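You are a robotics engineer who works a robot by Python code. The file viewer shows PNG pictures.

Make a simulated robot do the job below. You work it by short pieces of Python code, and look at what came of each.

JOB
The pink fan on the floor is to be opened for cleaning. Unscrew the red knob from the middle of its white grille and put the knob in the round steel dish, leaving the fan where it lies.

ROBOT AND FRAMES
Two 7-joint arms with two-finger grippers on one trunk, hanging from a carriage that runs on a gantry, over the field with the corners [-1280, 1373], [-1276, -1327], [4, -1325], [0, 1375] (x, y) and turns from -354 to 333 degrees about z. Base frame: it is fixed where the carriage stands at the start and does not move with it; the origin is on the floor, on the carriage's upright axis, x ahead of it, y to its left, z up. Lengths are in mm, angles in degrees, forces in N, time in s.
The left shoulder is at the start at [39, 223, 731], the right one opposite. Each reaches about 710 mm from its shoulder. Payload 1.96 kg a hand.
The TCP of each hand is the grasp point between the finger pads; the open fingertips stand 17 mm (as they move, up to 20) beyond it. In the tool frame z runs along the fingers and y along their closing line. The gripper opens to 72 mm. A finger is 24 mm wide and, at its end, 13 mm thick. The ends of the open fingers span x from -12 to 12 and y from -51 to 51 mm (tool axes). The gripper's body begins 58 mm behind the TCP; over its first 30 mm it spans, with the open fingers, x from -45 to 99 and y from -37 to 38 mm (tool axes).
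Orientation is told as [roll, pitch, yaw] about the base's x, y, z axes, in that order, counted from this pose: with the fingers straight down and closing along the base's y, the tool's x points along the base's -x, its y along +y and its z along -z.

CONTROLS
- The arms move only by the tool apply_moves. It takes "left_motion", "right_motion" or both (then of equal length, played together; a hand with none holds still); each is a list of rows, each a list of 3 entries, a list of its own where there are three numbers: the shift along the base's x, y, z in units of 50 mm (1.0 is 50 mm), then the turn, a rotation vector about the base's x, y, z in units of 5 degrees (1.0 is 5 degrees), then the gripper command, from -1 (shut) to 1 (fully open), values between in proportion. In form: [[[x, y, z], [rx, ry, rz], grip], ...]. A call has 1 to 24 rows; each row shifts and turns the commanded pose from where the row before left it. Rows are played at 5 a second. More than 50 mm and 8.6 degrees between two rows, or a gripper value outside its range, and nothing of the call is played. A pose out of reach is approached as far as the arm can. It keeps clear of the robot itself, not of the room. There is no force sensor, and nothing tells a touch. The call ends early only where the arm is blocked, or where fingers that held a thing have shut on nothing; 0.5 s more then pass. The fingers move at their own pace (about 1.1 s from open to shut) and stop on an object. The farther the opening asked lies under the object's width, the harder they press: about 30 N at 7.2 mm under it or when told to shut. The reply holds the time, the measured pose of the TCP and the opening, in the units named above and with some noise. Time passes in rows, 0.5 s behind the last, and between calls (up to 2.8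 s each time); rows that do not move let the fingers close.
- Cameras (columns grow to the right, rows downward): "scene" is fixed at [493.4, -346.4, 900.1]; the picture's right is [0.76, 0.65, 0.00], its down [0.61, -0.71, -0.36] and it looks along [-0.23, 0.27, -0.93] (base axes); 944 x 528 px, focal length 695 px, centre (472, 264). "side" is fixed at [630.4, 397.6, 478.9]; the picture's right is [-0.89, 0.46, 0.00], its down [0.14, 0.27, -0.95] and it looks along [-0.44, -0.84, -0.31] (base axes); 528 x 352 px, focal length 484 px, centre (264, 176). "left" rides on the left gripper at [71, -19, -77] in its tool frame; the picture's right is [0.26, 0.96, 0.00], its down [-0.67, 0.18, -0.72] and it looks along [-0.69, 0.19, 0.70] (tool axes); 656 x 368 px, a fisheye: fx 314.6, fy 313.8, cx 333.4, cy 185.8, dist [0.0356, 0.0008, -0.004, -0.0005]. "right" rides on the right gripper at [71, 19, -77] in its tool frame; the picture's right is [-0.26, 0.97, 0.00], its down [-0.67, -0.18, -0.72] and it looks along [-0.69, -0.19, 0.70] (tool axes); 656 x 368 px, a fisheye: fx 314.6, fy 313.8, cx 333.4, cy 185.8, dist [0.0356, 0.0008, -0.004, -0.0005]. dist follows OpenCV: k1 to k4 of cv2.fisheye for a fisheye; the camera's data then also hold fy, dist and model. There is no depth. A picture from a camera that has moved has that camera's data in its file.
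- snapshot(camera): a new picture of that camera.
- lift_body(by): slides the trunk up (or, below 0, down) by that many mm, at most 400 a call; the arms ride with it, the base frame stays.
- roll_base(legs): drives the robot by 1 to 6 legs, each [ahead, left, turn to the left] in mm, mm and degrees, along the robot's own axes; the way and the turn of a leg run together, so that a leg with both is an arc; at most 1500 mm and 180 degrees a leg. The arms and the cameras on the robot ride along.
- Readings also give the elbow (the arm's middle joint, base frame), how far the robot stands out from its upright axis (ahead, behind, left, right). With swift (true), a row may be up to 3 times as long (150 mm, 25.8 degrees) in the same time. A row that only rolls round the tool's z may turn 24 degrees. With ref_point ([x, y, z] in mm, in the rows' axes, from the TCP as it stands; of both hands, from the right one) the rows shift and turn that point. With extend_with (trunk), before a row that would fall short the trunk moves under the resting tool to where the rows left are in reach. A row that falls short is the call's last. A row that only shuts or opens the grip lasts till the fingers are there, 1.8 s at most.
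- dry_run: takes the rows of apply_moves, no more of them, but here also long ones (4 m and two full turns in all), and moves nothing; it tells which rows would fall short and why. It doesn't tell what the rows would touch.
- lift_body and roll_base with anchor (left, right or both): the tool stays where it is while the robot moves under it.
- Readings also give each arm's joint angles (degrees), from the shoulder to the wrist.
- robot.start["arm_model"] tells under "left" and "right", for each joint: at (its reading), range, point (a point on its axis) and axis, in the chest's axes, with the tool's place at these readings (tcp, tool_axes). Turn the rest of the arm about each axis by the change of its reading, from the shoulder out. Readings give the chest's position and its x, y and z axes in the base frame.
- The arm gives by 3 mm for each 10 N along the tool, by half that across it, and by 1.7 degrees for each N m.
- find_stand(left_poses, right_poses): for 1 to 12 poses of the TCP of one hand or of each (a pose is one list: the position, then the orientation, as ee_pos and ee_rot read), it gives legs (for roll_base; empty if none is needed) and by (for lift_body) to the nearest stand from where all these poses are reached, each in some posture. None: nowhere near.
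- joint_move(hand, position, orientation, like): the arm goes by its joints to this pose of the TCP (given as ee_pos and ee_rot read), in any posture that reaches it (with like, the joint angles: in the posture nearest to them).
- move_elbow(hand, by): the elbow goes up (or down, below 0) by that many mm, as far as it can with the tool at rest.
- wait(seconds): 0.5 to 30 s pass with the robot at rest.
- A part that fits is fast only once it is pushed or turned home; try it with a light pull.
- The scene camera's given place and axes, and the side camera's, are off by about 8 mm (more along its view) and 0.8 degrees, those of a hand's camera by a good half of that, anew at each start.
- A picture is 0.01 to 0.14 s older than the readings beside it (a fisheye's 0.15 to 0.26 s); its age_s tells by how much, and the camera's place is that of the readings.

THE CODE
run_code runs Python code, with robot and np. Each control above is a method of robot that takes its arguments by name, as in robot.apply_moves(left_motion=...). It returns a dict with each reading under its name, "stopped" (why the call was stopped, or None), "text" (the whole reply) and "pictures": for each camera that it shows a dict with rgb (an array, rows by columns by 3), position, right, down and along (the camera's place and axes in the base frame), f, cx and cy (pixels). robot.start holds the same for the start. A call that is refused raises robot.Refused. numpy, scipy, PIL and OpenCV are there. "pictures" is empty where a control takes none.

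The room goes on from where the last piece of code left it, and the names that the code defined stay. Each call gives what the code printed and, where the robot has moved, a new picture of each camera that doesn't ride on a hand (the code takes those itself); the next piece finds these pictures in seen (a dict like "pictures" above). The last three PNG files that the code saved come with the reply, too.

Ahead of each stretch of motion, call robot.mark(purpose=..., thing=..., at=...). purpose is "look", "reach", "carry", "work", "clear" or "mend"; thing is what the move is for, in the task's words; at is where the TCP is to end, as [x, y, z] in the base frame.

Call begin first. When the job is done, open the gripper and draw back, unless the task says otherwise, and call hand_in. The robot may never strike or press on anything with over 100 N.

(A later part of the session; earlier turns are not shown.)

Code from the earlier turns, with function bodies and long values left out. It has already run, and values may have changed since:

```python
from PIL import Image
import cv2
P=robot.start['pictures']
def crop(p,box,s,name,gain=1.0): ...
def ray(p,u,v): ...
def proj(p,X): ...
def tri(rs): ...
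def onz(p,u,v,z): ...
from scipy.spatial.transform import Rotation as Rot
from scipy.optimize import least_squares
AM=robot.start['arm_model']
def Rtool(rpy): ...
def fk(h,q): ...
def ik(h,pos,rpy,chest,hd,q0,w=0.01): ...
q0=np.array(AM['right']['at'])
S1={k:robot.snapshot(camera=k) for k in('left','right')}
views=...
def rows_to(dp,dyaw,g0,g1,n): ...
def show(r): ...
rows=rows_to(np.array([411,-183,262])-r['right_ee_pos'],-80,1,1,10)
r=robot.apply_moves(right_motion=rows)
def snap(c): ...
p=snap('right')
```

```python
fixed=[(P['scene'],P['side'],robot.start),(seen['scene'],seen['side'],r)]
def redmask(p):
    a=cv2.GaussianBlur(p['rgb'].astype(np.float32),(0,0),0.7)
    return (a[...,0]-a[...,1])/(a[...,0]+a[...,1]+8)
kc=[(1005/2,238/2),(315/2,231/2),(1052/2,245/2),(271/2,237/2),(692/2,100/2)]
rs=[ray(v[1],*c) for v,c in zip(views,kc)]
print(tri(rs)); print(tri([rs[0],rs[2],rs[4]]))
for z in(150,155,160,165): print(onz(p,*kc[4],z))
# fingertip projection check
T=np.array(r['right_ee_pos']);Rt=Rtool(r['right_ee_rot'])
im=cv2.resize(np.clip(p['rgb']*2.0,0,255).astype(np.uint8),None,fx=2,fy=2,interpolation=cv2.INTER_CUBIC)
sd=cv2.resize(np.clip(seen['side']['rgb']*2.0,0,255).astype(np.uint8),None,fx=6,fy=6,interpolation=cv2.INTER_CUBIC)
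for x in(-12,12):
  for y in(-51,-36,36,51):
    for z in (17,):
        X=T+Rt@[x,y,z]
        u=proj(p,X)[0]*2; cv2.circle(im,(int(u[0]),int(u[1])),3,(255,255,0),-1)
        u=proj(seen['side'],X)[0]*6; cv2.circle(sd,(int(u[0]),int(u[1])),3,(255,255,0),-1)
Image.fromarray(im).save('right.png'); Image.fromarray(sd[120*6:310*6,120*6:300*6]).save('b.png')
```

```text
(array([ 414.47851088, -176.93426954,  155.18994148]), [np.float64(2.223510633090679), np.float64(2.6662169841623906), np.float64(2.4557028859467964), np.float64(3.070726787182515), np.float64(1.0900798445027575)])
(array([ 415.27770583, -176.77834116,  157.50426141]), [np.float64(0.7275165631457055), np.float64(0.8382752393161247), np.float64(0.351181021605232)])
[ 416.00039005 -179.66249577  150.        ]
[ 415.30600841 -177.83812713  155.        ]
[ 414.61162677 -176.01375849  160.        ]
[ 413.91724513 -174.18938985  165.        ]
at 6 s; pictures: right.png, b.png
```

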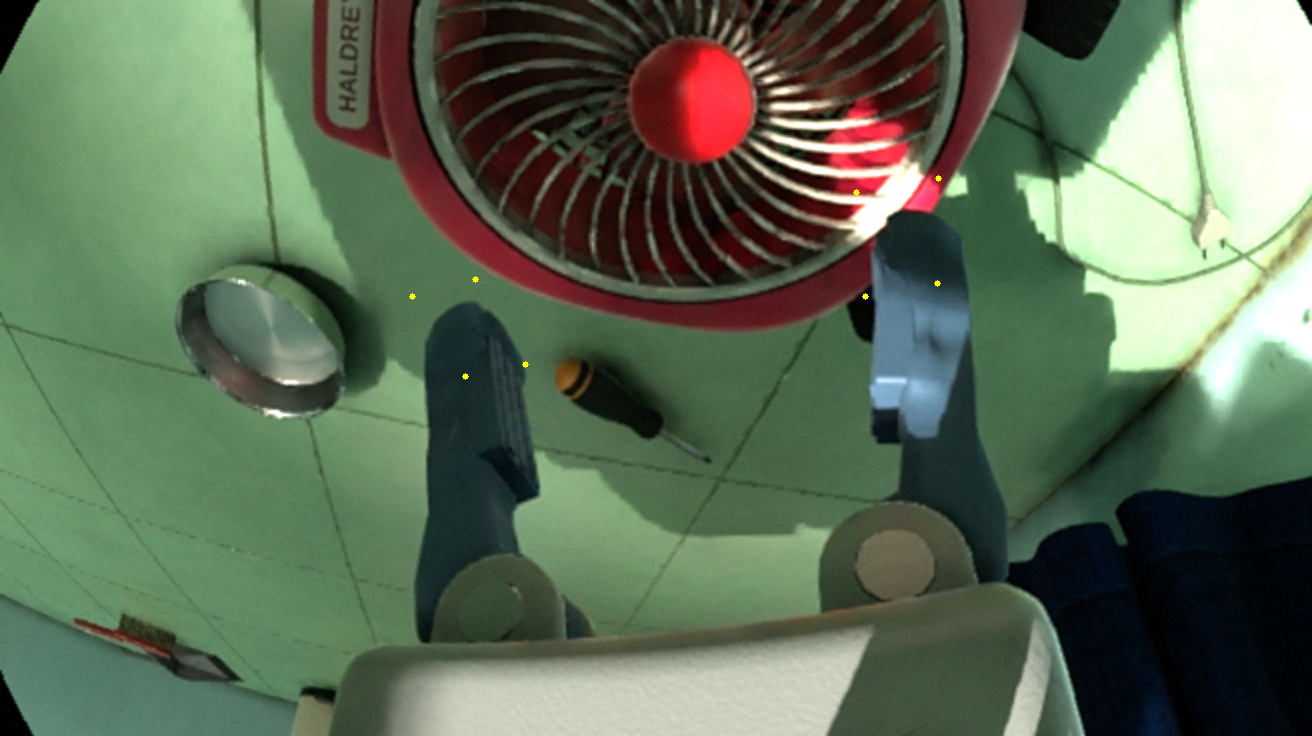

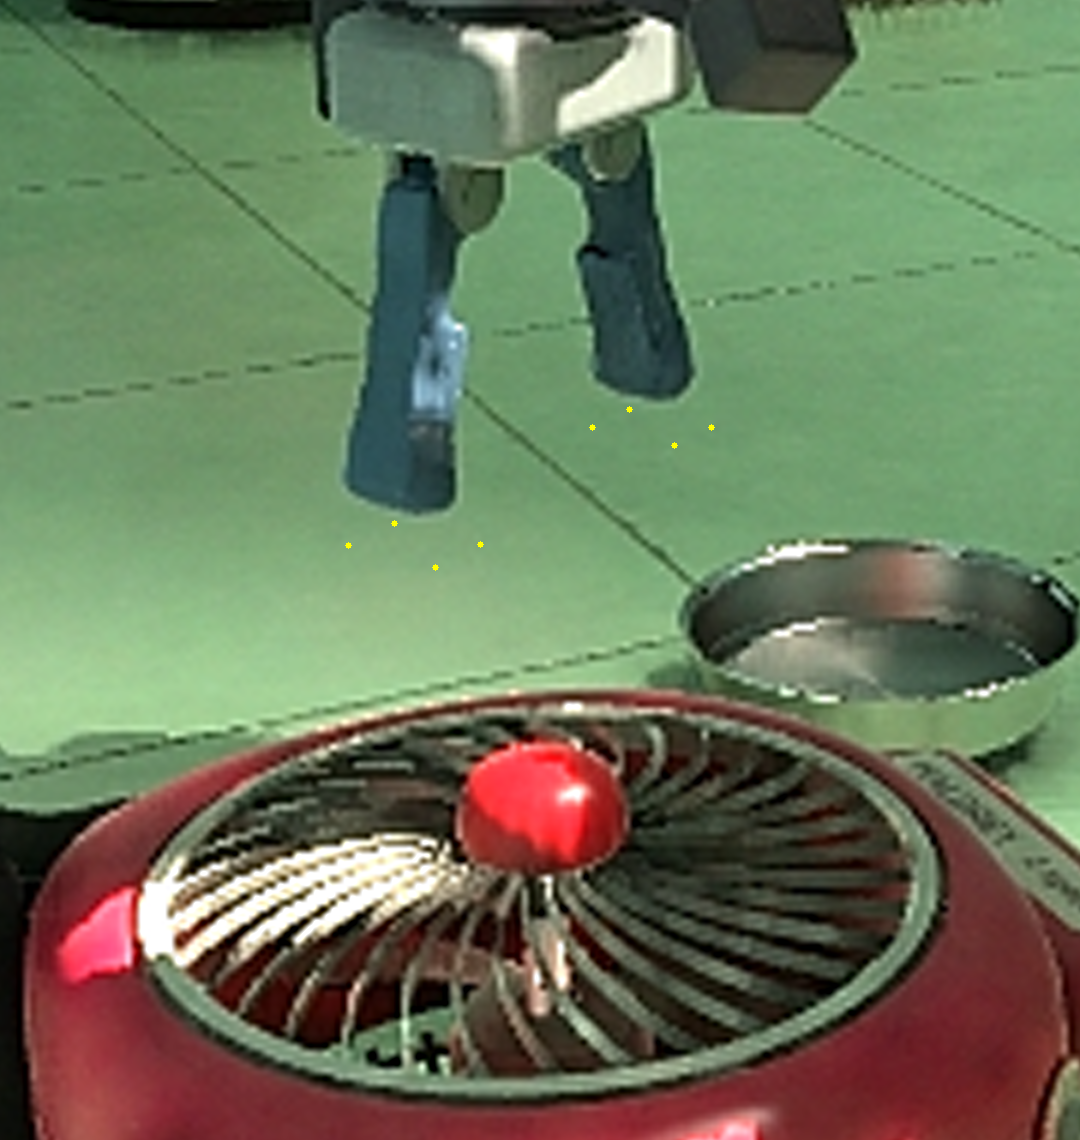

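```python
cmd=np.array([411,-183,262.])
rows=rows_to(np.array([415,-177,200])-r['right_ee_pos'],-58,1,1,7)
r=robot.apply_moves(right_motion=rows); show(r)
p=snap('right'); views.append(('right',p,r)); crop(p,(0,0,656,368),2,'right.png',1.8)
ps=snap('side'); crop(ps,(120,150,300,320),6,'b.png',2)
pl=snap('left'); crop(pl,(30,20,230,220),5,'left.png',1.8)
```

```text
t 7.8 stopped None pos [414.0, -178.4, 201.3] rot [-0.1, -0.1, -117.6] w 72.1 q [81.4, 7.2, 27.0, 70.0, 26.1, -9.7, 122.0] chest [-6.5, -147.9, 680.6]
at 8 s; pictures: scene, side, right.png, b.png, left.png
```

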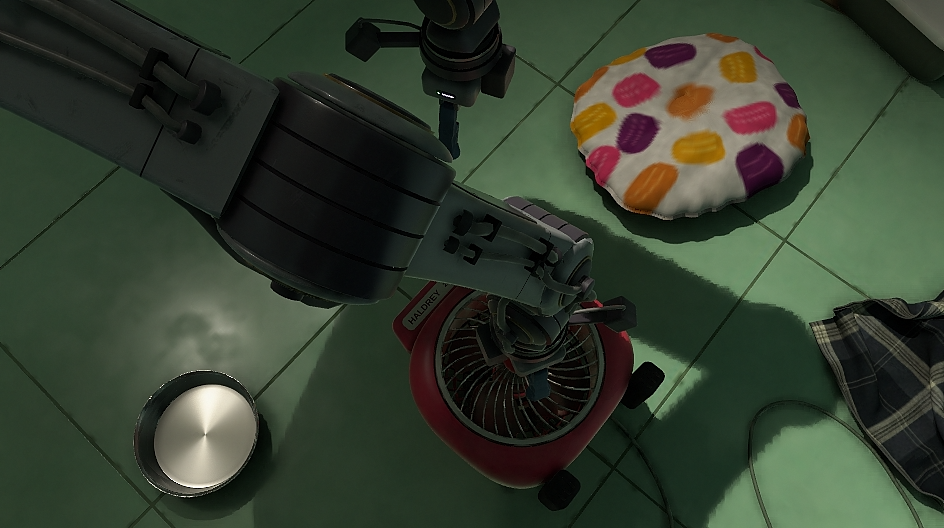

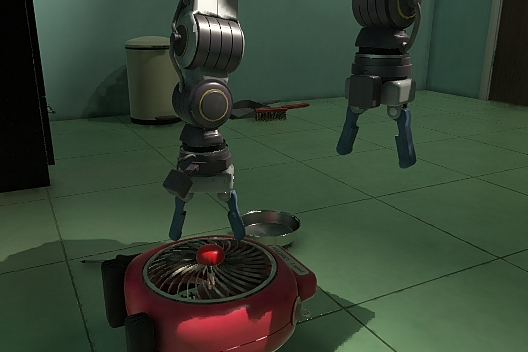

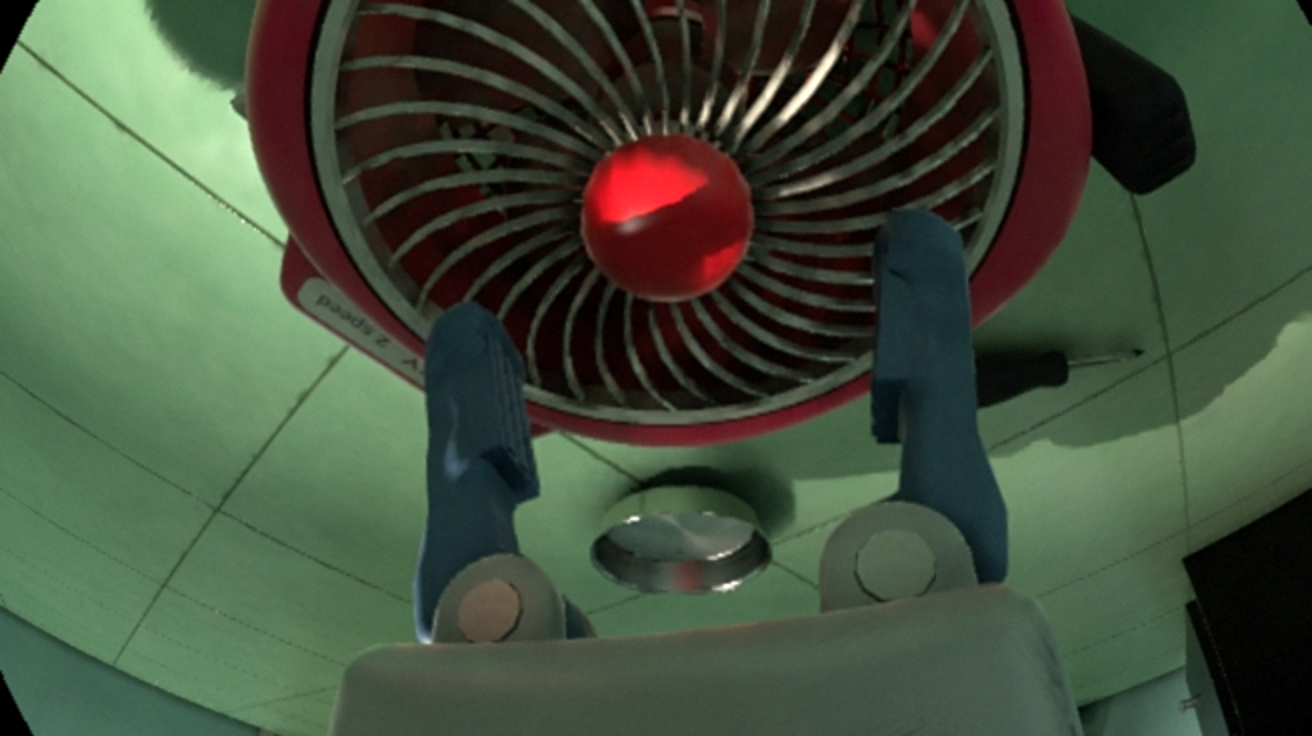

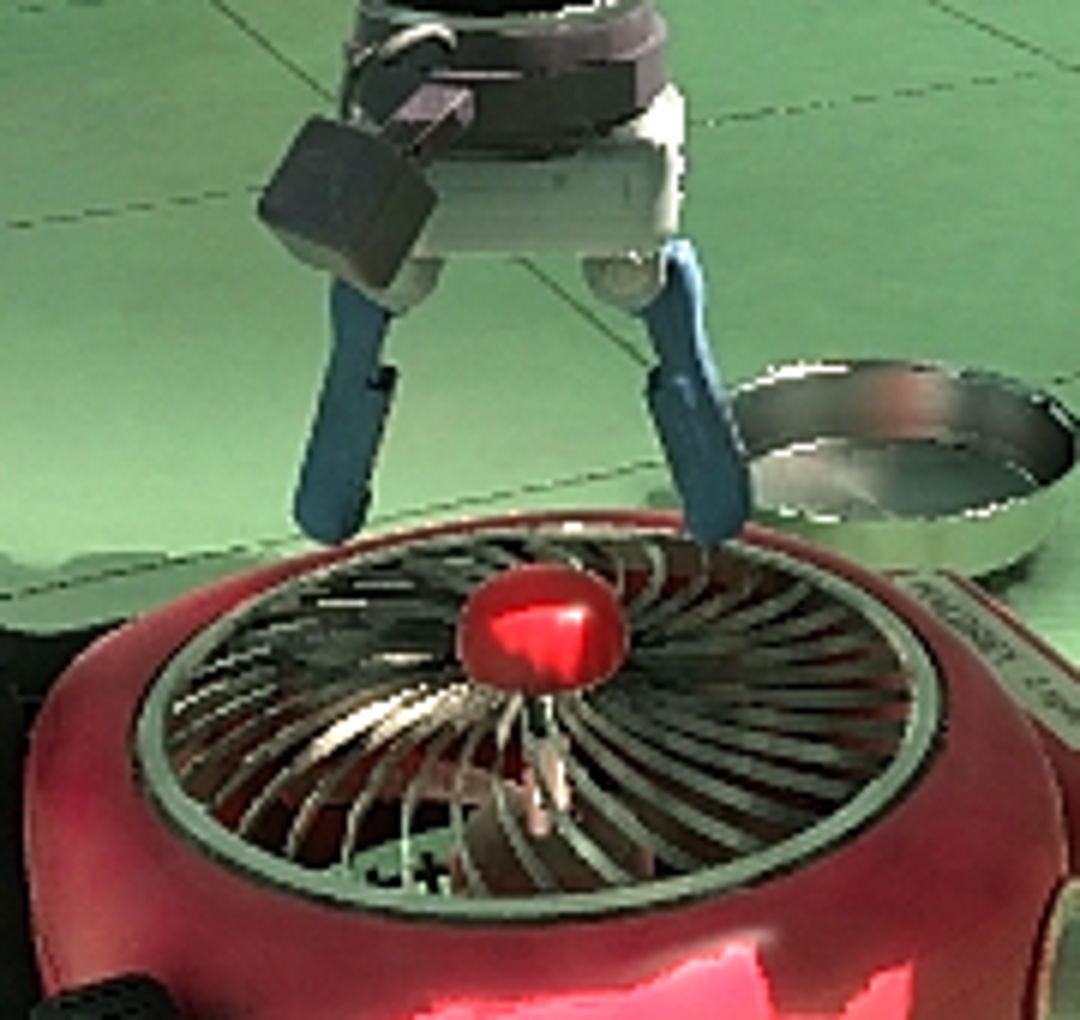

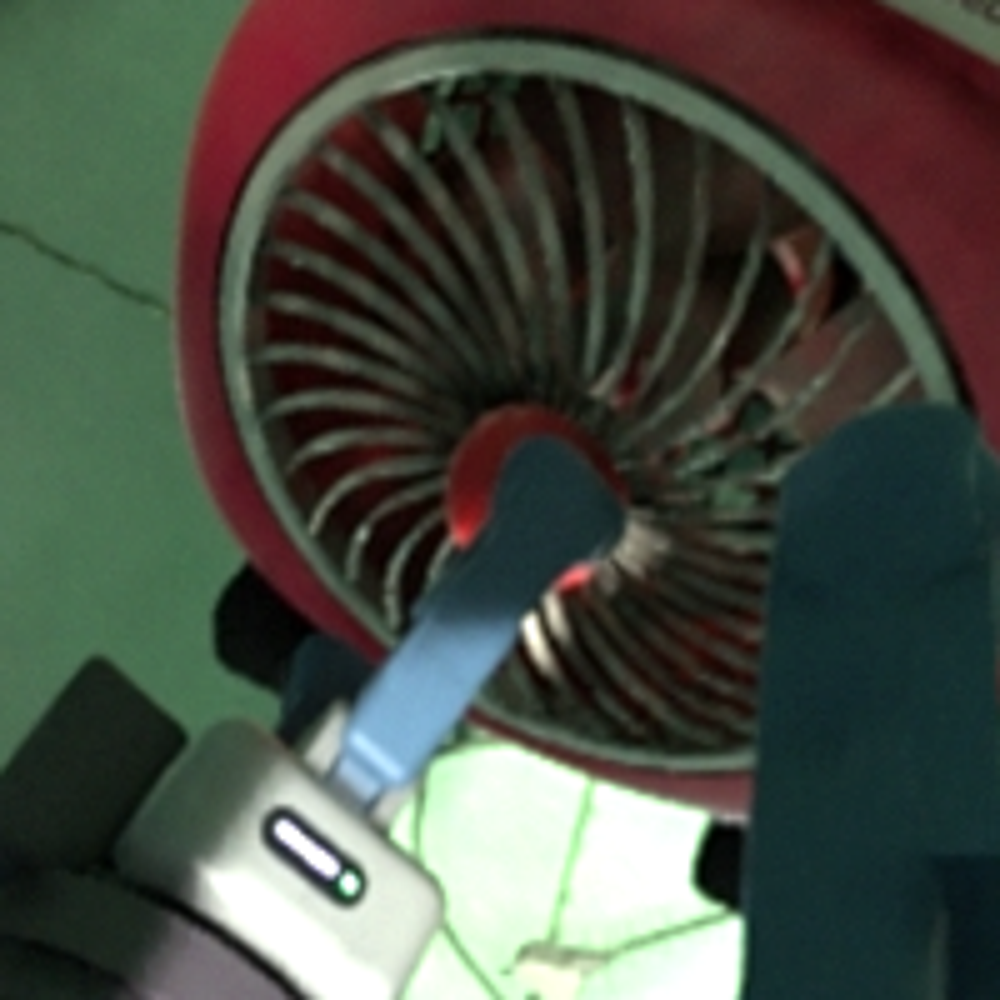

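```python
from scipy.ndimage import map_coordinates
fixed.append((seen['scene'],ps,r)); pl3=pl; r3=r
# views: 0 right0,1 left0,2 right1,3 left1,4 right2,5 right3, 6 scene, 7 side
V=[(v[0],v[1]) for v in views]+[('scene',P['scene']),('side',P['side'])]
kc=[(1005/2,238/2),(315/2,231/2),(1052/2,245/2),(271/2,237/2),(692/2,100/2),(667/2,218/2),(380+562/4,230+502/4),(90+601/5,190+323/5)]
kr=[16,16,19,18,31,42,18,12.5]
# pixel coords: continuous, pixel centre at +0.5
def samp(img,uv): return map_coordinates(img,[uv[...,1]-.5,uv[...,0]-.5],order=1,mode='nearest')
def knob_edge(p,c,R,n=48):
    a=cv2.GaussianBlur(p['rgb'].astype(np.float32),(0,0),0.5)
    m=a[...,0]-a[...,1]; out=[]
    for t in np.linspace(0,2*np.pi,n,endpoint=False):
        d=np.array([np.cos(t),np.sin(t)]); s=np.arange(0.7*R,1.3*R,0.1)
        v=samp(m,np.array(c)+s[:,None]*d); g=np.gradient(v)/(v+25); i=np.argmin(np.gradient(v)*(s>R-4)*(s<R+4))
        out.append(np.array(c)+s[i]*d)
    return np.array(out)
KE=[knob_edge(v[1],c,R) for v,c,R in zip(V,kc,kr)]
tiles=[]
for v,c,R,e in zip(V,kc,kr,KE):
    h=int(R*1.5); x0,y0=int(c[0])-h,max(0,int(c[1])-h); s=320/(2*h)
    im=cv2.resize(np.clip(v[1]['rgb'][y0:y0+2*h,x0:x0+2*h]*2.0,0,255).astype(np.uint8),(320,320),interpolation=cv2.INTER_CUBIC)
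    for u in e: cv2.circle(im,(int((u[0]-x0)*s),int((u[1]-y0)*s)),2,(0,255,255),-1)
    tiles.append(im)
Image.fromarray(np.vstack([np.hstack(tiles[:4]),np.hstack(tiles[4:])])).save('a.png')
print(tri([ray(V[i][1],*kc[i]) for i in(0,2,4,5)]))
for z in(150,155,160): print(onz(V[5][1],*kc[5],z),onz(V[4][1],*kc[4],z))
```

```text
(array([ 414.88480536, -177.56140448,  158.5307162 ]), [np.float64(1.1827727134759896), np.float64(0.7615295221131835), np.float64(0.9505585400341887), np.float64(1.4474610265890433)])
[ 411.21336925 -183.03425551  150.        ] [ 416.00039005 -179.66249577  150.        ]
[ 413.33262184 -180.75158193  155.        ] [ 415.30600841 -177.83812713  155.        ]
[ 415.45187443 -178.46890834  160.        ] [ 414.61162677 -176.01375849  160.        ]
at 8 s; pictures: a.png
```

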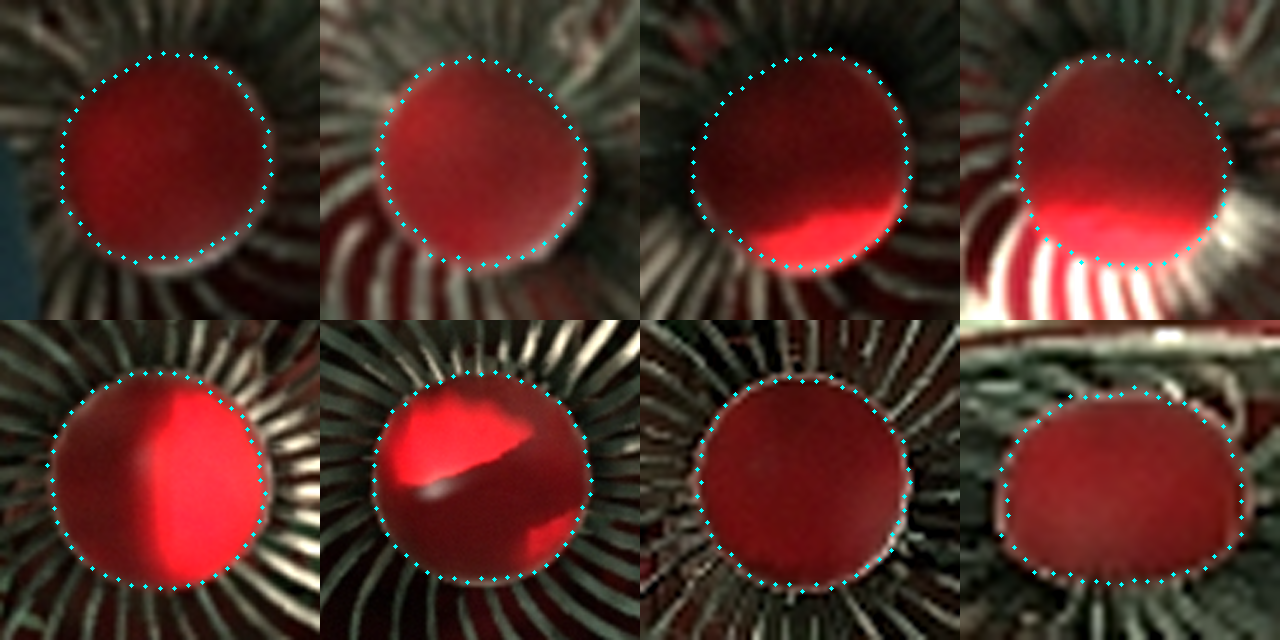

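```python
cams=['right','left','scene','side']
def adj(p,e):
    B=np.array([p['right'],p['down'],p['along']]).T
    B2=B@Rot.from_rotvec(np.radians(e[3:])).as_matrix()
    q=dict(p); q['position']=np.array(p['position'])+B@e[:3]; q['right'],q['down'],q['along']=B2.T
    return q
def rays(p,uv):
    uv=np.asarray(uv,float).reshape(-1,2)
    if p.get('model')=='fisheye':
        K=np.array([[p['f'],0,p['cx']],[0,p['fy'],p['cy']],[0,0,1.]])
        xy=cv2.fisheye.undistortPoints(uv[None].copy(),K,np.array(p['dist'],float))[0]
    else: xy=(uv-[p['cx'],p['cy']])/p['f']
    d=xy[:,:1]*p['right']+xy[:,1:]*p['down']+p['along']
    return d/np.linalg.norm(d,axis=1,keepdims=True)
# hand-picked points on the outer edge of the white ring
RP={0:np.array([(1020,77),(940,97),(875,155),(849,230),(1085,92),(1126,175),(1105,255),(1040,315),(985,334)])/2,
1:np.array([(300,73),(235,97),(200,175),(225,255),(290,312),(350,330),(390,104),(445,165)])/2,
2:np.array([(1065,55),(985,73),(915,130),(876,200),(1140,78),(1185,170),(1160,255),(1090,325),(1000,357)])/2,
3:np.array([(500,36),(350,80),(250,200),(221,330),(270,510),(350,630),(700,90),(850,230),(950,385),(700,772),(560,750)])/5+[30,20],
4:np.array([(417,15),(420,105),(470,205),(570,277),(700,302),(810,277),(920,188),(963,50)])/2,
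5:np.array([(325,15),(312,115),(345,245),(410,332),(560,409),(680,425),(830,386),(990,250),(1024,110),(1008,20)])/2,
6:np.array([(560,197),(400,238),(270,370),(227,530),(280,710),(420,828),(560,859),(740,805),(860,670),(893,520),(840,345),(700,228)])/4+[380,230],
7:np.array([(135,740),(200,830),(350,890),(540,910),(740,882),(880,810),(943,715),(880,610),(740,545),(560,522),(350,555),(200,640)])/6+[120,150]}
# floor joints (z=0)
FJ=[[(6,(379,271)),(7,(345,308))],
    [(0,(527/2,359/2)),(2,(383/2,259/2)),(4,(720/2,481/2)),(5,(1170/2,353/2))],
    [(6,(153,504)),(4,(306/2,398/2))],
    [(6,(558,84)),(3,(1023/2,166/2))],
    [(6,(785,240)),(1,(804/2,356/2)),(3,(700/2,439/2)),(0,(1255/2,226/2)),(2,(1202/2,337/2))],
    [(6,(184,109)),(7,(500,258))]]
del FJ[2]
for fj in FJ: print([onz(V[i][1],*uv,0)[:2].round(0) for i,uv in fj])
im=np.clip(P['side']['rgb']*2.0,0,255).astype(np.uint8); Image.fromarray(cv2.resize(im,None,fx=3,fy=3,interpolation=cv2.INTER_CUBIC)).save('b.png')
for i in range(8):
    best=None
    def f(x):
        d=rays(V[i][1],RP[i]);o=V[i][1]['position'];X=o+d*((x[2]-o[2])/d[:,2])[:,None]
        return np.hypot(X[:,0]-x[0],X[:,1]-x[1])-92.5
    s=least_squares(f,[415,-177,135]);print(i,V[i][0],s.x.round(1),s.fun.std().round(2))
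```

```text
[array([ 176., -173.]), array([ 164., -187.])]
[array([ 571., -560.]), array([ 574., -573.]), array([ 571., -581.]), array([ 564., -578.])]
[array([174., 230.]), array([167., 223.])]
[array([578., 232.]), array([567., 228.]), array([563., 219.]), array([576., 221.]), array([576., 218.])]
[array([-229., -175.]), array([-240., -186.])]
0 right [ 416.9 -173.7  139.6] 0.86
1 left [ 410.7 -174.4  142.1] 0.9
2 right [ 418.6 -174.1  138. ] 0.38
3 left [ 413.  -176.5  139.1] 1.42
4 right [ 415.9 -178.9  139.7] 0.34
5 right [ 412.4 -181.5  138.2] 0.82
6 scene [ 416.7 -175.1  145.5] 1.12
7 side [ 413.4 -176.5  150.5] 1.83
at 8 s; pictures: b.png
```

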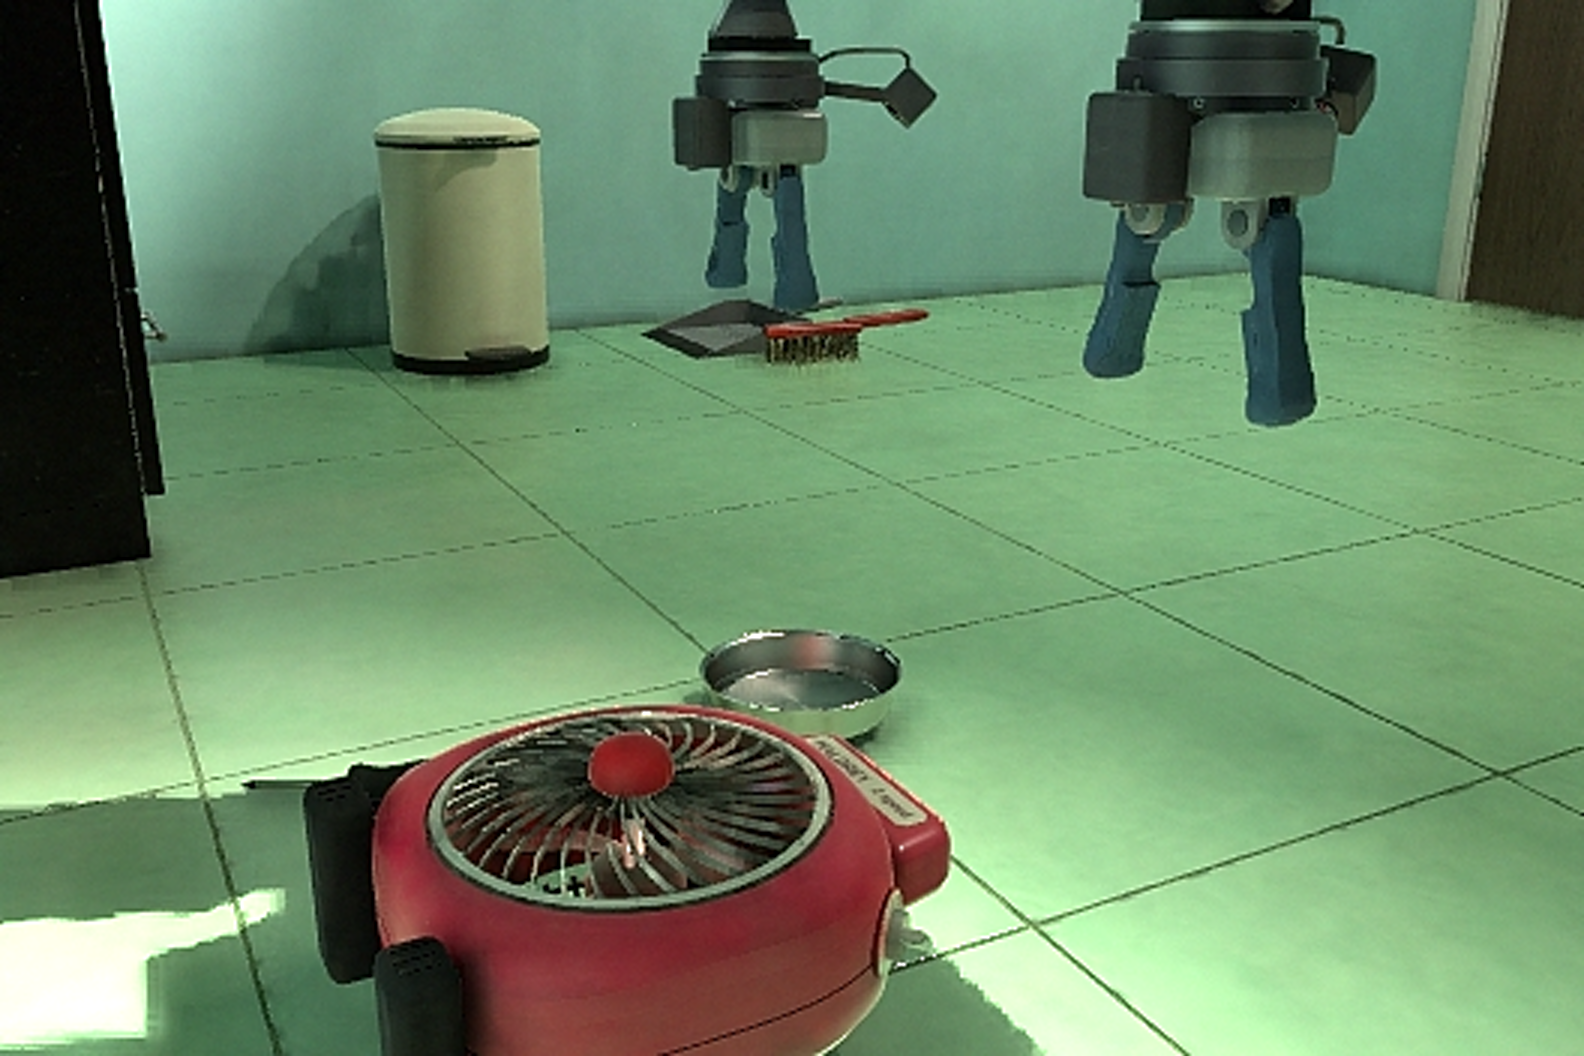

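```python
FJ[0][1]=(7,(1034/3,924/3)); FJ[1].append((7,(201/3,781/3))); FJ[4][1]=(7,(1498/3,774/3))
FJ[0].append((5,(346/2,347/2))) if False else None
FJ.append([(7,(1122/3,593/3)),(4,(6/2,327/2))])
FJ[4].append((5,(217/2,511/2)))
# fingertip mid-points in the side camera: lowest outline points of both tips
TIP=[(robot.start,'left',((1113/3,378/3),(1280/3,426/3))),(robot.start,'right',((726/3,288/3),(797/3,310/3))),
     (views[4][2],'right',((120+402/6,120+512/6),(120+645/6,120+398/6))),(r3,'right',((120+330/6,150+545/6),(120+715/6,150+545/6)))]
ang=np.linspace(0,2*np.pi,60,endpoint=False); ph=np.linspace(0,np.pi/2,14)
def knobpts(k,tilt=(0,0)):
    x,y,z,R,H,n=k
    rr=R*np.abs(np.cos(ph))**(2/n); zz=H*np.abs(np.sin(ph))**(2/n)
    X=np.stack([np.outer(rr,np.cos(ang)),np.outer(rr,np.sin(ang)),np.outer(zz,np.ones_like(ang))],-1).reshape(-1,3)
    return X+[x,y,z]
dirs=np.stack([np.cos(ang[::3]),np.sin(ang[::3])],1)
def unpack(x):
    return x[:24].reshape(4,6),x[24:30],x[30:34],x[34:34+2*len(FJ)].reshape(-1,2),x[34+2*len(FJ):].reshape(6,6)
def res(x,verbose=False):
    E,k,rg,J,N=unpack(x); out={}
    C=[adj(v[1],E[cams.index(v[0])]+(N[i] if i<6 else 0)) for i,v in enumerate(V)]
    out['prior']=(E/np.array([[3,3,4,.35,.35,.35]]*2+[[5,5,9,.6,.6,.6]]*2)).ravel()
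    out['noise']=(N/[.7,.7,.7,.12,.12,.12]).ravel()
    o=[]
    for i in range(8):
        u=proj(C[i],knobpts(k)); o+=list(((u@dirs.T).max(0)-(KE[i]@dirs.T).max(0)-0.4)/0.8)
    out['knob']=np.array(o); o=[]
    n=np.array([rg[2],rg[3],1]);n/=np.linalg.norm(n); c=np.array([k[0],k[1],k[2]])+n*(rg[0]-k[2])
    for i in range(8):
        d=rays(C[i],RP[i]);oo=C[i]['position'];t=((c-oo)@n)/(d@n);X=oo+d*t[:,None]
        o+=list((np.linalg.norm(X-c,axis=1)-rg[1])/(t/C[i]['f']*(1.2 if i==7 else .8)))
    out['ring']=np.array(o); o=[]
    for j,fj in zip(J,FJ):
        for i,uv in fj: o+=list((proj(C[i],[j[0],j[1],0])[0]-uv)/1.0)
    out['floor']=np.array(o); o=[]
    for rd,h,uv in TIP:
        T=np.array(rd[h+'_ee_pos']);Rt=Rtool(rd[h+'_ee_rot'])
        u=proj(C[7],[T+Rt@[0,s*44,17.5] for s in(-1,1)]).mean(0); o+=list((u-np.mean(uv,0))/[.6,1.2])
    out['tip']=np.array(o)
    if verbose:
        for a,b in out.items(): print(a,np.sqrt((b**2).mean()).round(2),np.abs(b).max().round(1))
        print(out['tip'].round(1))
    return np.concatenate(list(out.values()))
x0=np.r_[np.zeros(24),415,-177,152,20,20,2.3,139,92.5,0,0,np.concatenate([onz(V[fj[0][0]][1],*fj[0][1],0)[:2] for fj in FJ]),np.zeros(36)]
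s=least_squares(res,x0,loss='soft_l1',x_scale='jac',max_nfev=40); res(s.x,True)
E,k,rg,J,N=unpack(s.x); sd=np.sqrt(np.diag(np.linalg.inv(s.jac.T@s.jac)))
np.set_printoptions(suppress=True,precision=2)
print(E);print('knob',k,sd[24:30]);print('ring',rg,np.degrees(rg[2:]),sd[30:34]);print(J);print(N)
cs=adj(P['scene'],E[2]);print('dish',onz(cs,205.3,434.3,2))
print(tri([ray(cs,205.3,434.3),ray(adj(V[4][1],E[0]),272/2,337/2),ray(adj(V[5][1],E[0]),681/2,530/2)]))
print('rim',tri([ray(cs,196,433.5),ray(adj(P['side'],E[3]),90+885/5,190+166/5)]))
```

```text
code12:12: RuntimeWarning: divide by zero encountered in power
  rr=R*np.abs(np.cos(ph))**(2/n); zz=H*np.abs(np.sin(ph))**(2/n)
code2:16: RuntimeWarning: invalid value encountered in divide
  return np.stack([p['cx']+p['f']*td*c[:,0]/r,p['cy']+p['fy']*td*c[:,1]/r],1)
code2:17: RuntimeWarning: invalid value encountered in divide
  return np.stack([p['cx']+p['f']*c[:,0]/c[:,2],p['cy']+p['f']*c[:,1]/c[:,2]],1)
prior 0.69 1.5
noise 0.56 1.5
knob 0.53 1.9
ring 1.22 3.6
floor 1.06 5.1
tip 0.83 2.0
[ 0.1  0.6 -0.4 -0.   0.2  0.1  1.  -2. ]
[[-4.62  0.24 -3.83  0.2   0.54 -0.37]
 [ 1.01  1.99  0.72  0.07 -0.25  0.02]
 [ 1.07  1.57  9.59  0.11 -0.38  0.06]
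 [-0.1   2.51  5.16 -0.41  0.12 -0.34]]
knob [ 411.61 -176.55  152.72   19.71   20.7     2.53] [0.61 0.76 0.98 0.16 1.09 0.28]
ring [141.99  92.03  -0.01  -0.  ] [-0.48 -0.21] [0.94 0.38 0.   0.  ]
[[ 171.63 -175.52]
 [ 571.1  -573.28]
 [ 169.83  224.48]
 [ 568.98  224.02]
 [-230.68 -176.51]
 [-228.03 -577.73]]
[[-0.49  0.14 -0.04 -0.09 -0.18 -0.02]
 [-0.54 -0.12  0.1   0.06 -0.07  0.02]
 [ 0.33 -0.31 -0.23  0.03  0.07  0.07]
 [ 0.66  0.22 -0.08 -0.05  0.04 -0.02]
 [ 0.58 -0.13  0.43  0.07  0.    0.01]
 [-0.67  0.31 -0.21  0.    0.08 -0.12]]
dish [ 158.19 -477.15    2.  ]
(array([ 163.4 , -474.74,   16.28]), [np.float64(0.32201697107927674), np.float64(4.149255306285647), np.float64(4.409347943082754)])
rim (array([ 161.46, -478.16,   37.96]), [np.float64(1.019985328456253), np.float64(1.019985328456336)])
at 8 s; pictures: none, as the robot has not moved
```

```python
K=np.array([411.6,-176.5])
robot.mark(purpose='reach',thing='red knob',at=[411.6,-176.5,174])
rows=rows_to(np.array([411.8,-176.5,173.8])-r['right_ee_pos'],-38,1,0.55,5)
print(robot.dry_run(right_motion=rows)['text'])
r=robot.apply_moves(right_motion=rows); show(r)
def look():
    global p,ps,pl
    p=snap('right'); crop(p,(0,0,656,368),2,'right.png',1.8)
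    ps=snap('side'); crop(ps,(160,200,260,290),10,'b.png',2.2)
    pl=snap('left'); crop(pl,(30,20,230,220),5,'left.png',1.8)
look(); views.append(('right',p,r))
```

```text
every row is in reach
t 9.4 stopped None pos [413.0, -175.9, 172.8] rot [0.2, -0.2, -155.6] w 56.1 q [71.8, 9.1, 38.4, 59.2, 33.9, -7.7, 149.1] chest [-6.5, -147.9, 680.6]
at 9 s; pictures: scene, side, right.png, b.png, left.png
```

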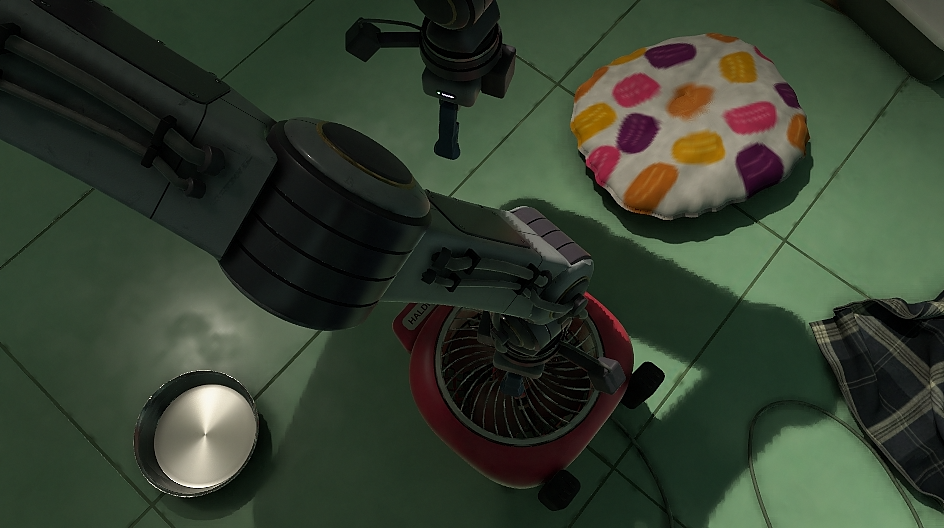

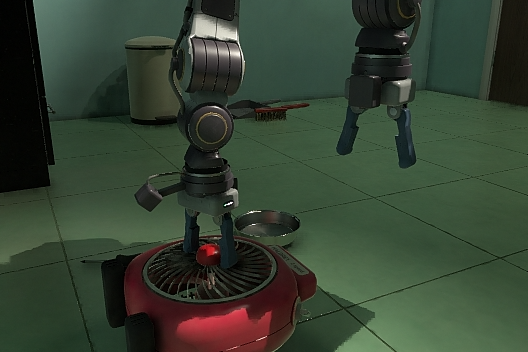

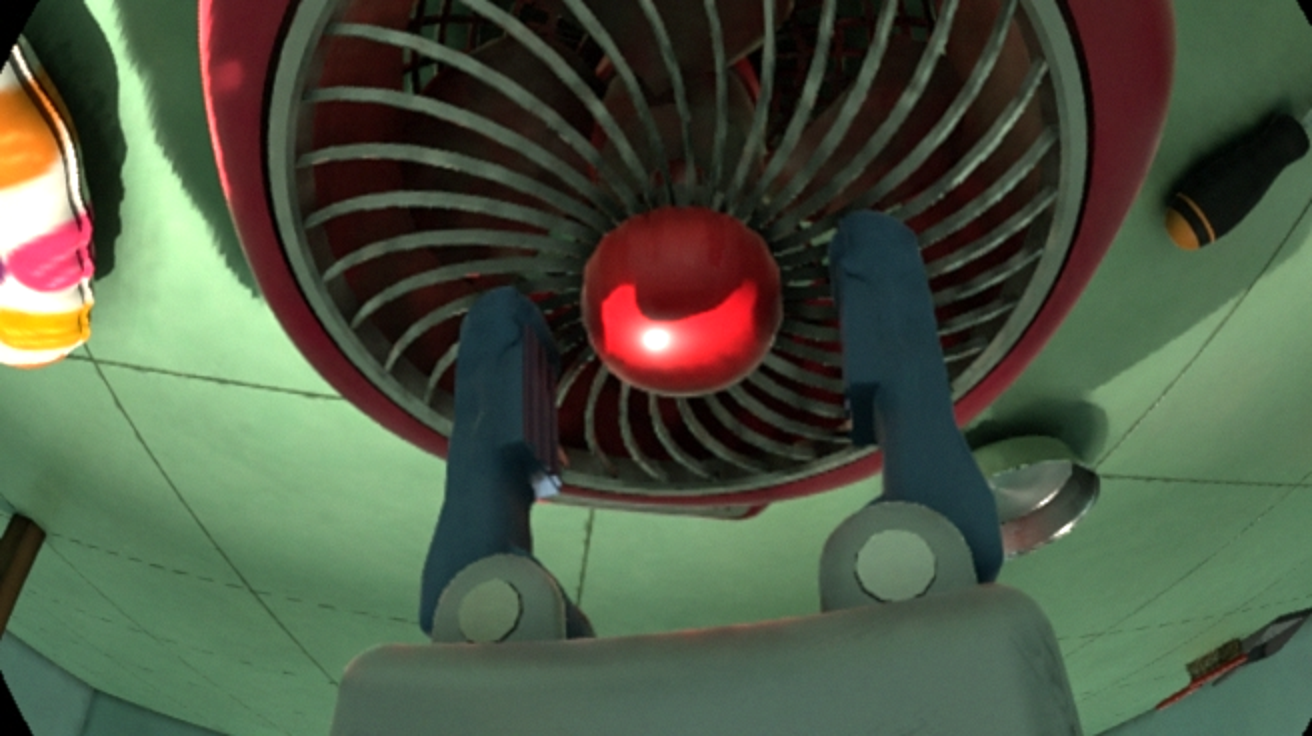

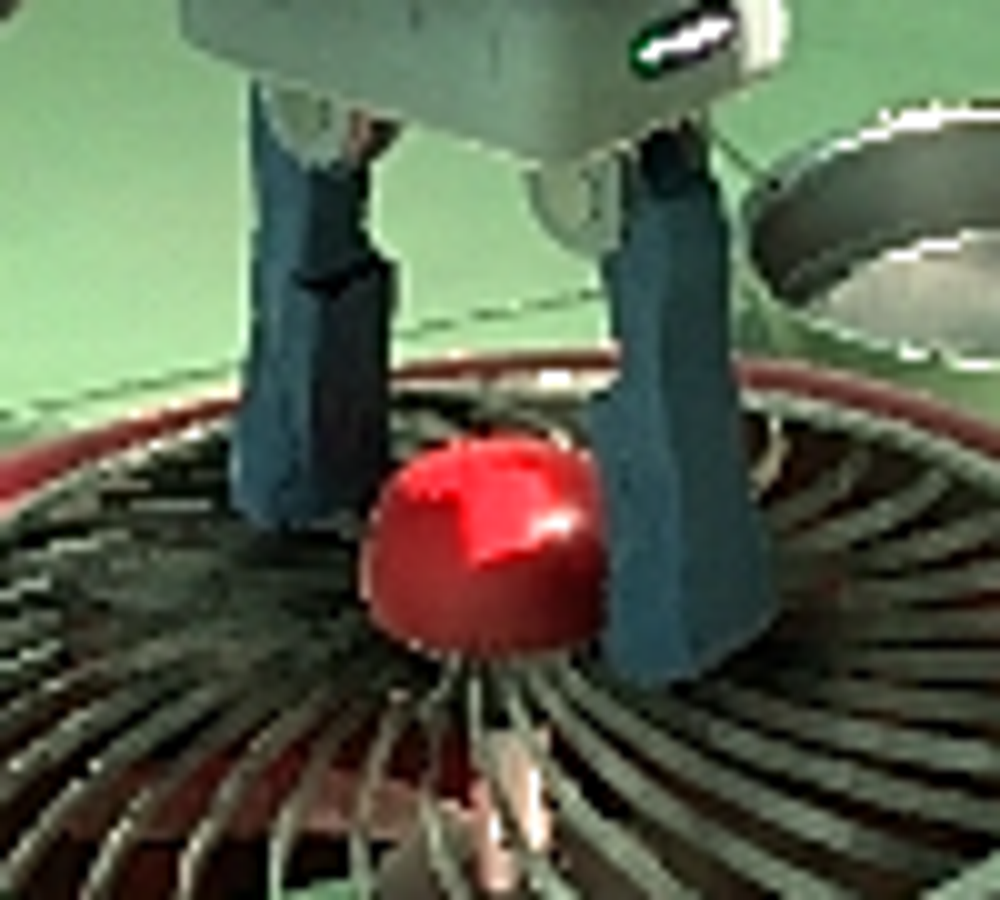

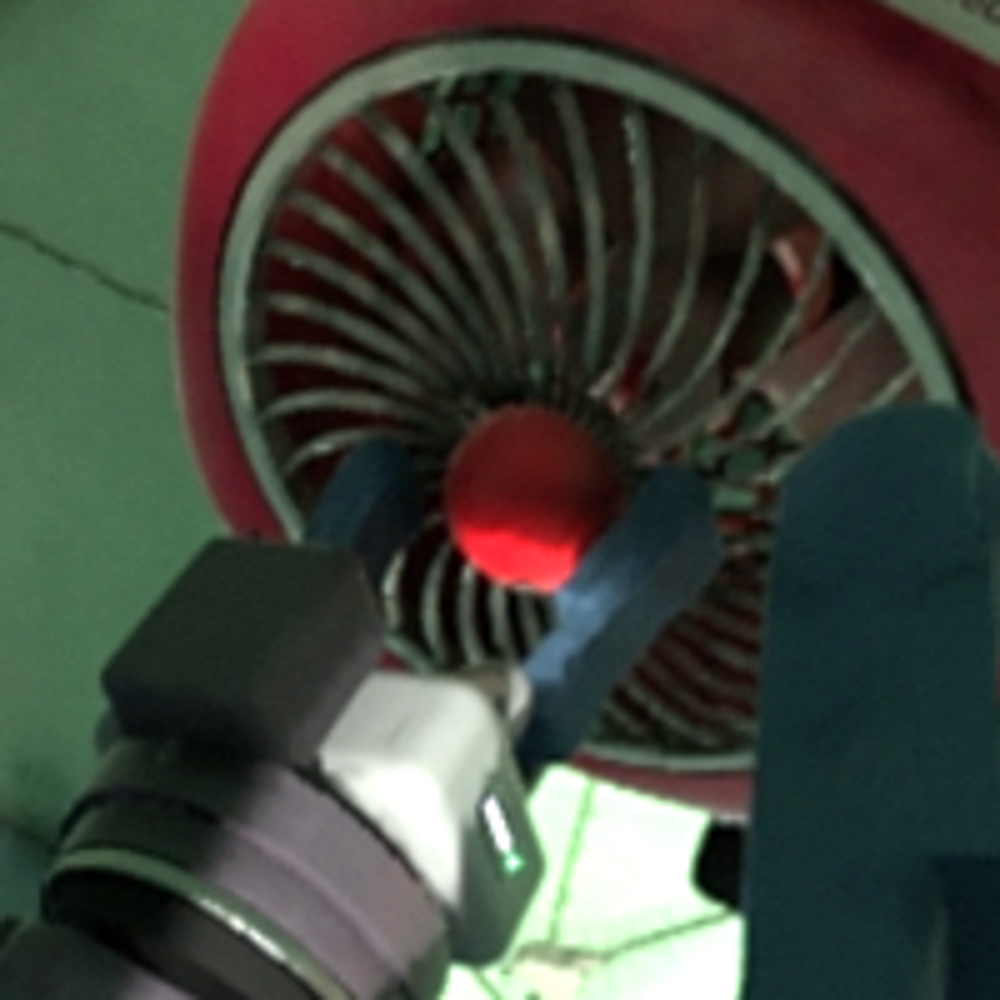

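```python
def knob_in(p,c,R,z=None,free_z=False):
    e=knob_edge(p,c,R); C=adj(p,E[0])
    def f(x):
        kk=np.r_[x[0],x[1],x[2] if free_z else (k[2] if z is None else z),k[3:]]
        u=proj(C,knobpts(kk)); return np.r_[(u@dirs.T).max(0)-(e@dirs.T).max(0)-0.4,1e-4*(x[2]-k[2])]
    s=least_squares(f,k[:3],loss='soft_l1'); return s.x,s.fun.std()
def ring_in(p,pts,e=None):
    C=adj(p,E[0] if e is None else e); d=rays(C,pts);o=C['position']
    def f(x):
        X=o+d*((x[2]-o[2])/d[:,2])[:,None]; return np.hypot(X[:,0]-x[0],X[:,1]-x[1])-rg[1]
    s=least_squares(f,[412,-177,142]); return s.x,s.fun.std()
print(knob_in(p,(682/2,301/2),48.5),knob_in(p,(682/2,301/2),48.5,free_z=True))
print(ring_in(p,np.array([(293,15),(268,130),(290,260),(370,380),(440,433),(600,486),(700,492),(820,467),(980,375),(1060,260),(1088,130),(1063,15)])/2))
print(r['right_ee_pos'])
print(robot.dry_run(right_motion=rows_to([0,0,2],310,-1,-1,20))['text'])
```

```text
(array([ 411.08, -175.81,  152.72]), np.float64(0.9489543549205175)) (array([ 410.06, -176.08,  151.03]), np.float64(0.8335475541638423))
(array([ 411.99, -175.51,  140.8 ]), np.float64(0.5933931548277943))
[413.0, -175.9, 172.8]
every row is in reach
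at 9 s; pictures: scene, side
```

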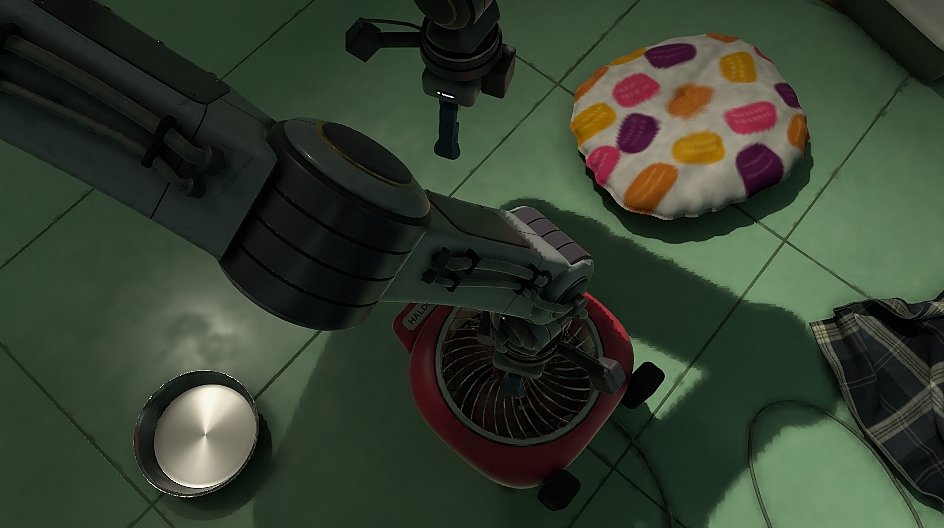

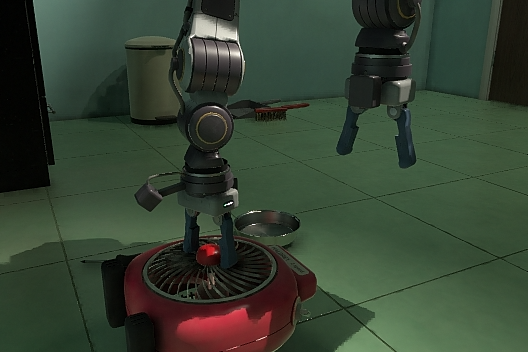

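```python
ref_scene=seen['scene']; ref_left=pl; ref_side=ps
robot.mark(purpose='work',thing='red knob',at=[411.6,-176,174])
r=robot.apply_moves(right_motion=[[[-1.3/50,0,0.3/50],[0,0,0],0.3],[[0,0,0],[0,0,0],-1]]); show(r)
pg=snap('right'); crop(pg,(0,0,656,368),2,'a.png',1.8); rg0=r
r=robot.apply_moves(right_motion=rows_to([0,0,0],15,-1,-1,3)); show(r)
p=snap('right'); crop(p,(0,0,656,368),2,'right.png',1.8)
pl=snap('left'); crop(pl,(30,20,230,220),5,'left.png',1.8)
def shift(a,b,box,m=12):
    x0,y0,x1,y1=box
    g=lambda p:np.log(cv2.GaussianBlur(p['rgb'].astype(np.float32),(0,0),0.8)+8)
    A=g(a)[y0:y1,x0:x1];B=g(b)[max(0,y0-m):y1+m,max(0,x0-m):x1+m]
    c=cv2.matchTemplate(B,A,cv2.TM_CCOEFF_NORMED);c2=cv2.resize(c,None,fx=8,fy=8,interpolation=cv2.INTER_CUBIC)
    _,v,_,l=cv2.minMaxLoc(c2);return round((l[0]+.5)/8-.5-min(m,x0),2),round((l[1]+.5)/8-.5-min(m,y0),2),round(v,2)
def fanmoved():
    sc=snap('scene');sd=snap('side')
    print('scene foot2',shift(ref_scene,sc,(530,462,590,514)),'foot1',shift(ref_scene,sc,(615,355,670,415)),'handle',shift(ref_scene,sc,(385,312,425,355)),'side handle',shift(ref_side,sd,(275,248,322,305)),'side foot',shift(ref_side,sd,(95,250,140,330)))
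fanmoved()
```

```text
t 10.5 stopped None pos [411.8, -174.7, 171.1] rot [0.2, -0.2, -155.7] w 39.1 q [71.7, 8.9, 38.5, 59.2, 34.0, -7.6, 149.3] chest [-6.5, -147.9, 680.6]
t 11.6 stopped None pos [411.4, -175.1, 171.1] rot [0.0, -0.2, -140.7] w 39.1 q [73.1, 7.6, 33.9, 60.3, 30.7, -9.0, 138.1] chest [-6.5, -147.7, 680.6]
scene foot2 (12.31, -10.31, 0.35) foot1 (-4.69, -12.31, 0.37) handle (5.44, -1.56, 0.51) side handle (-5.94, -8.69, 0.82) side foot (-3.56, 12.31, 0.73)
at 12 s; pictures: scene, side, a.png, right.png, left.png
```

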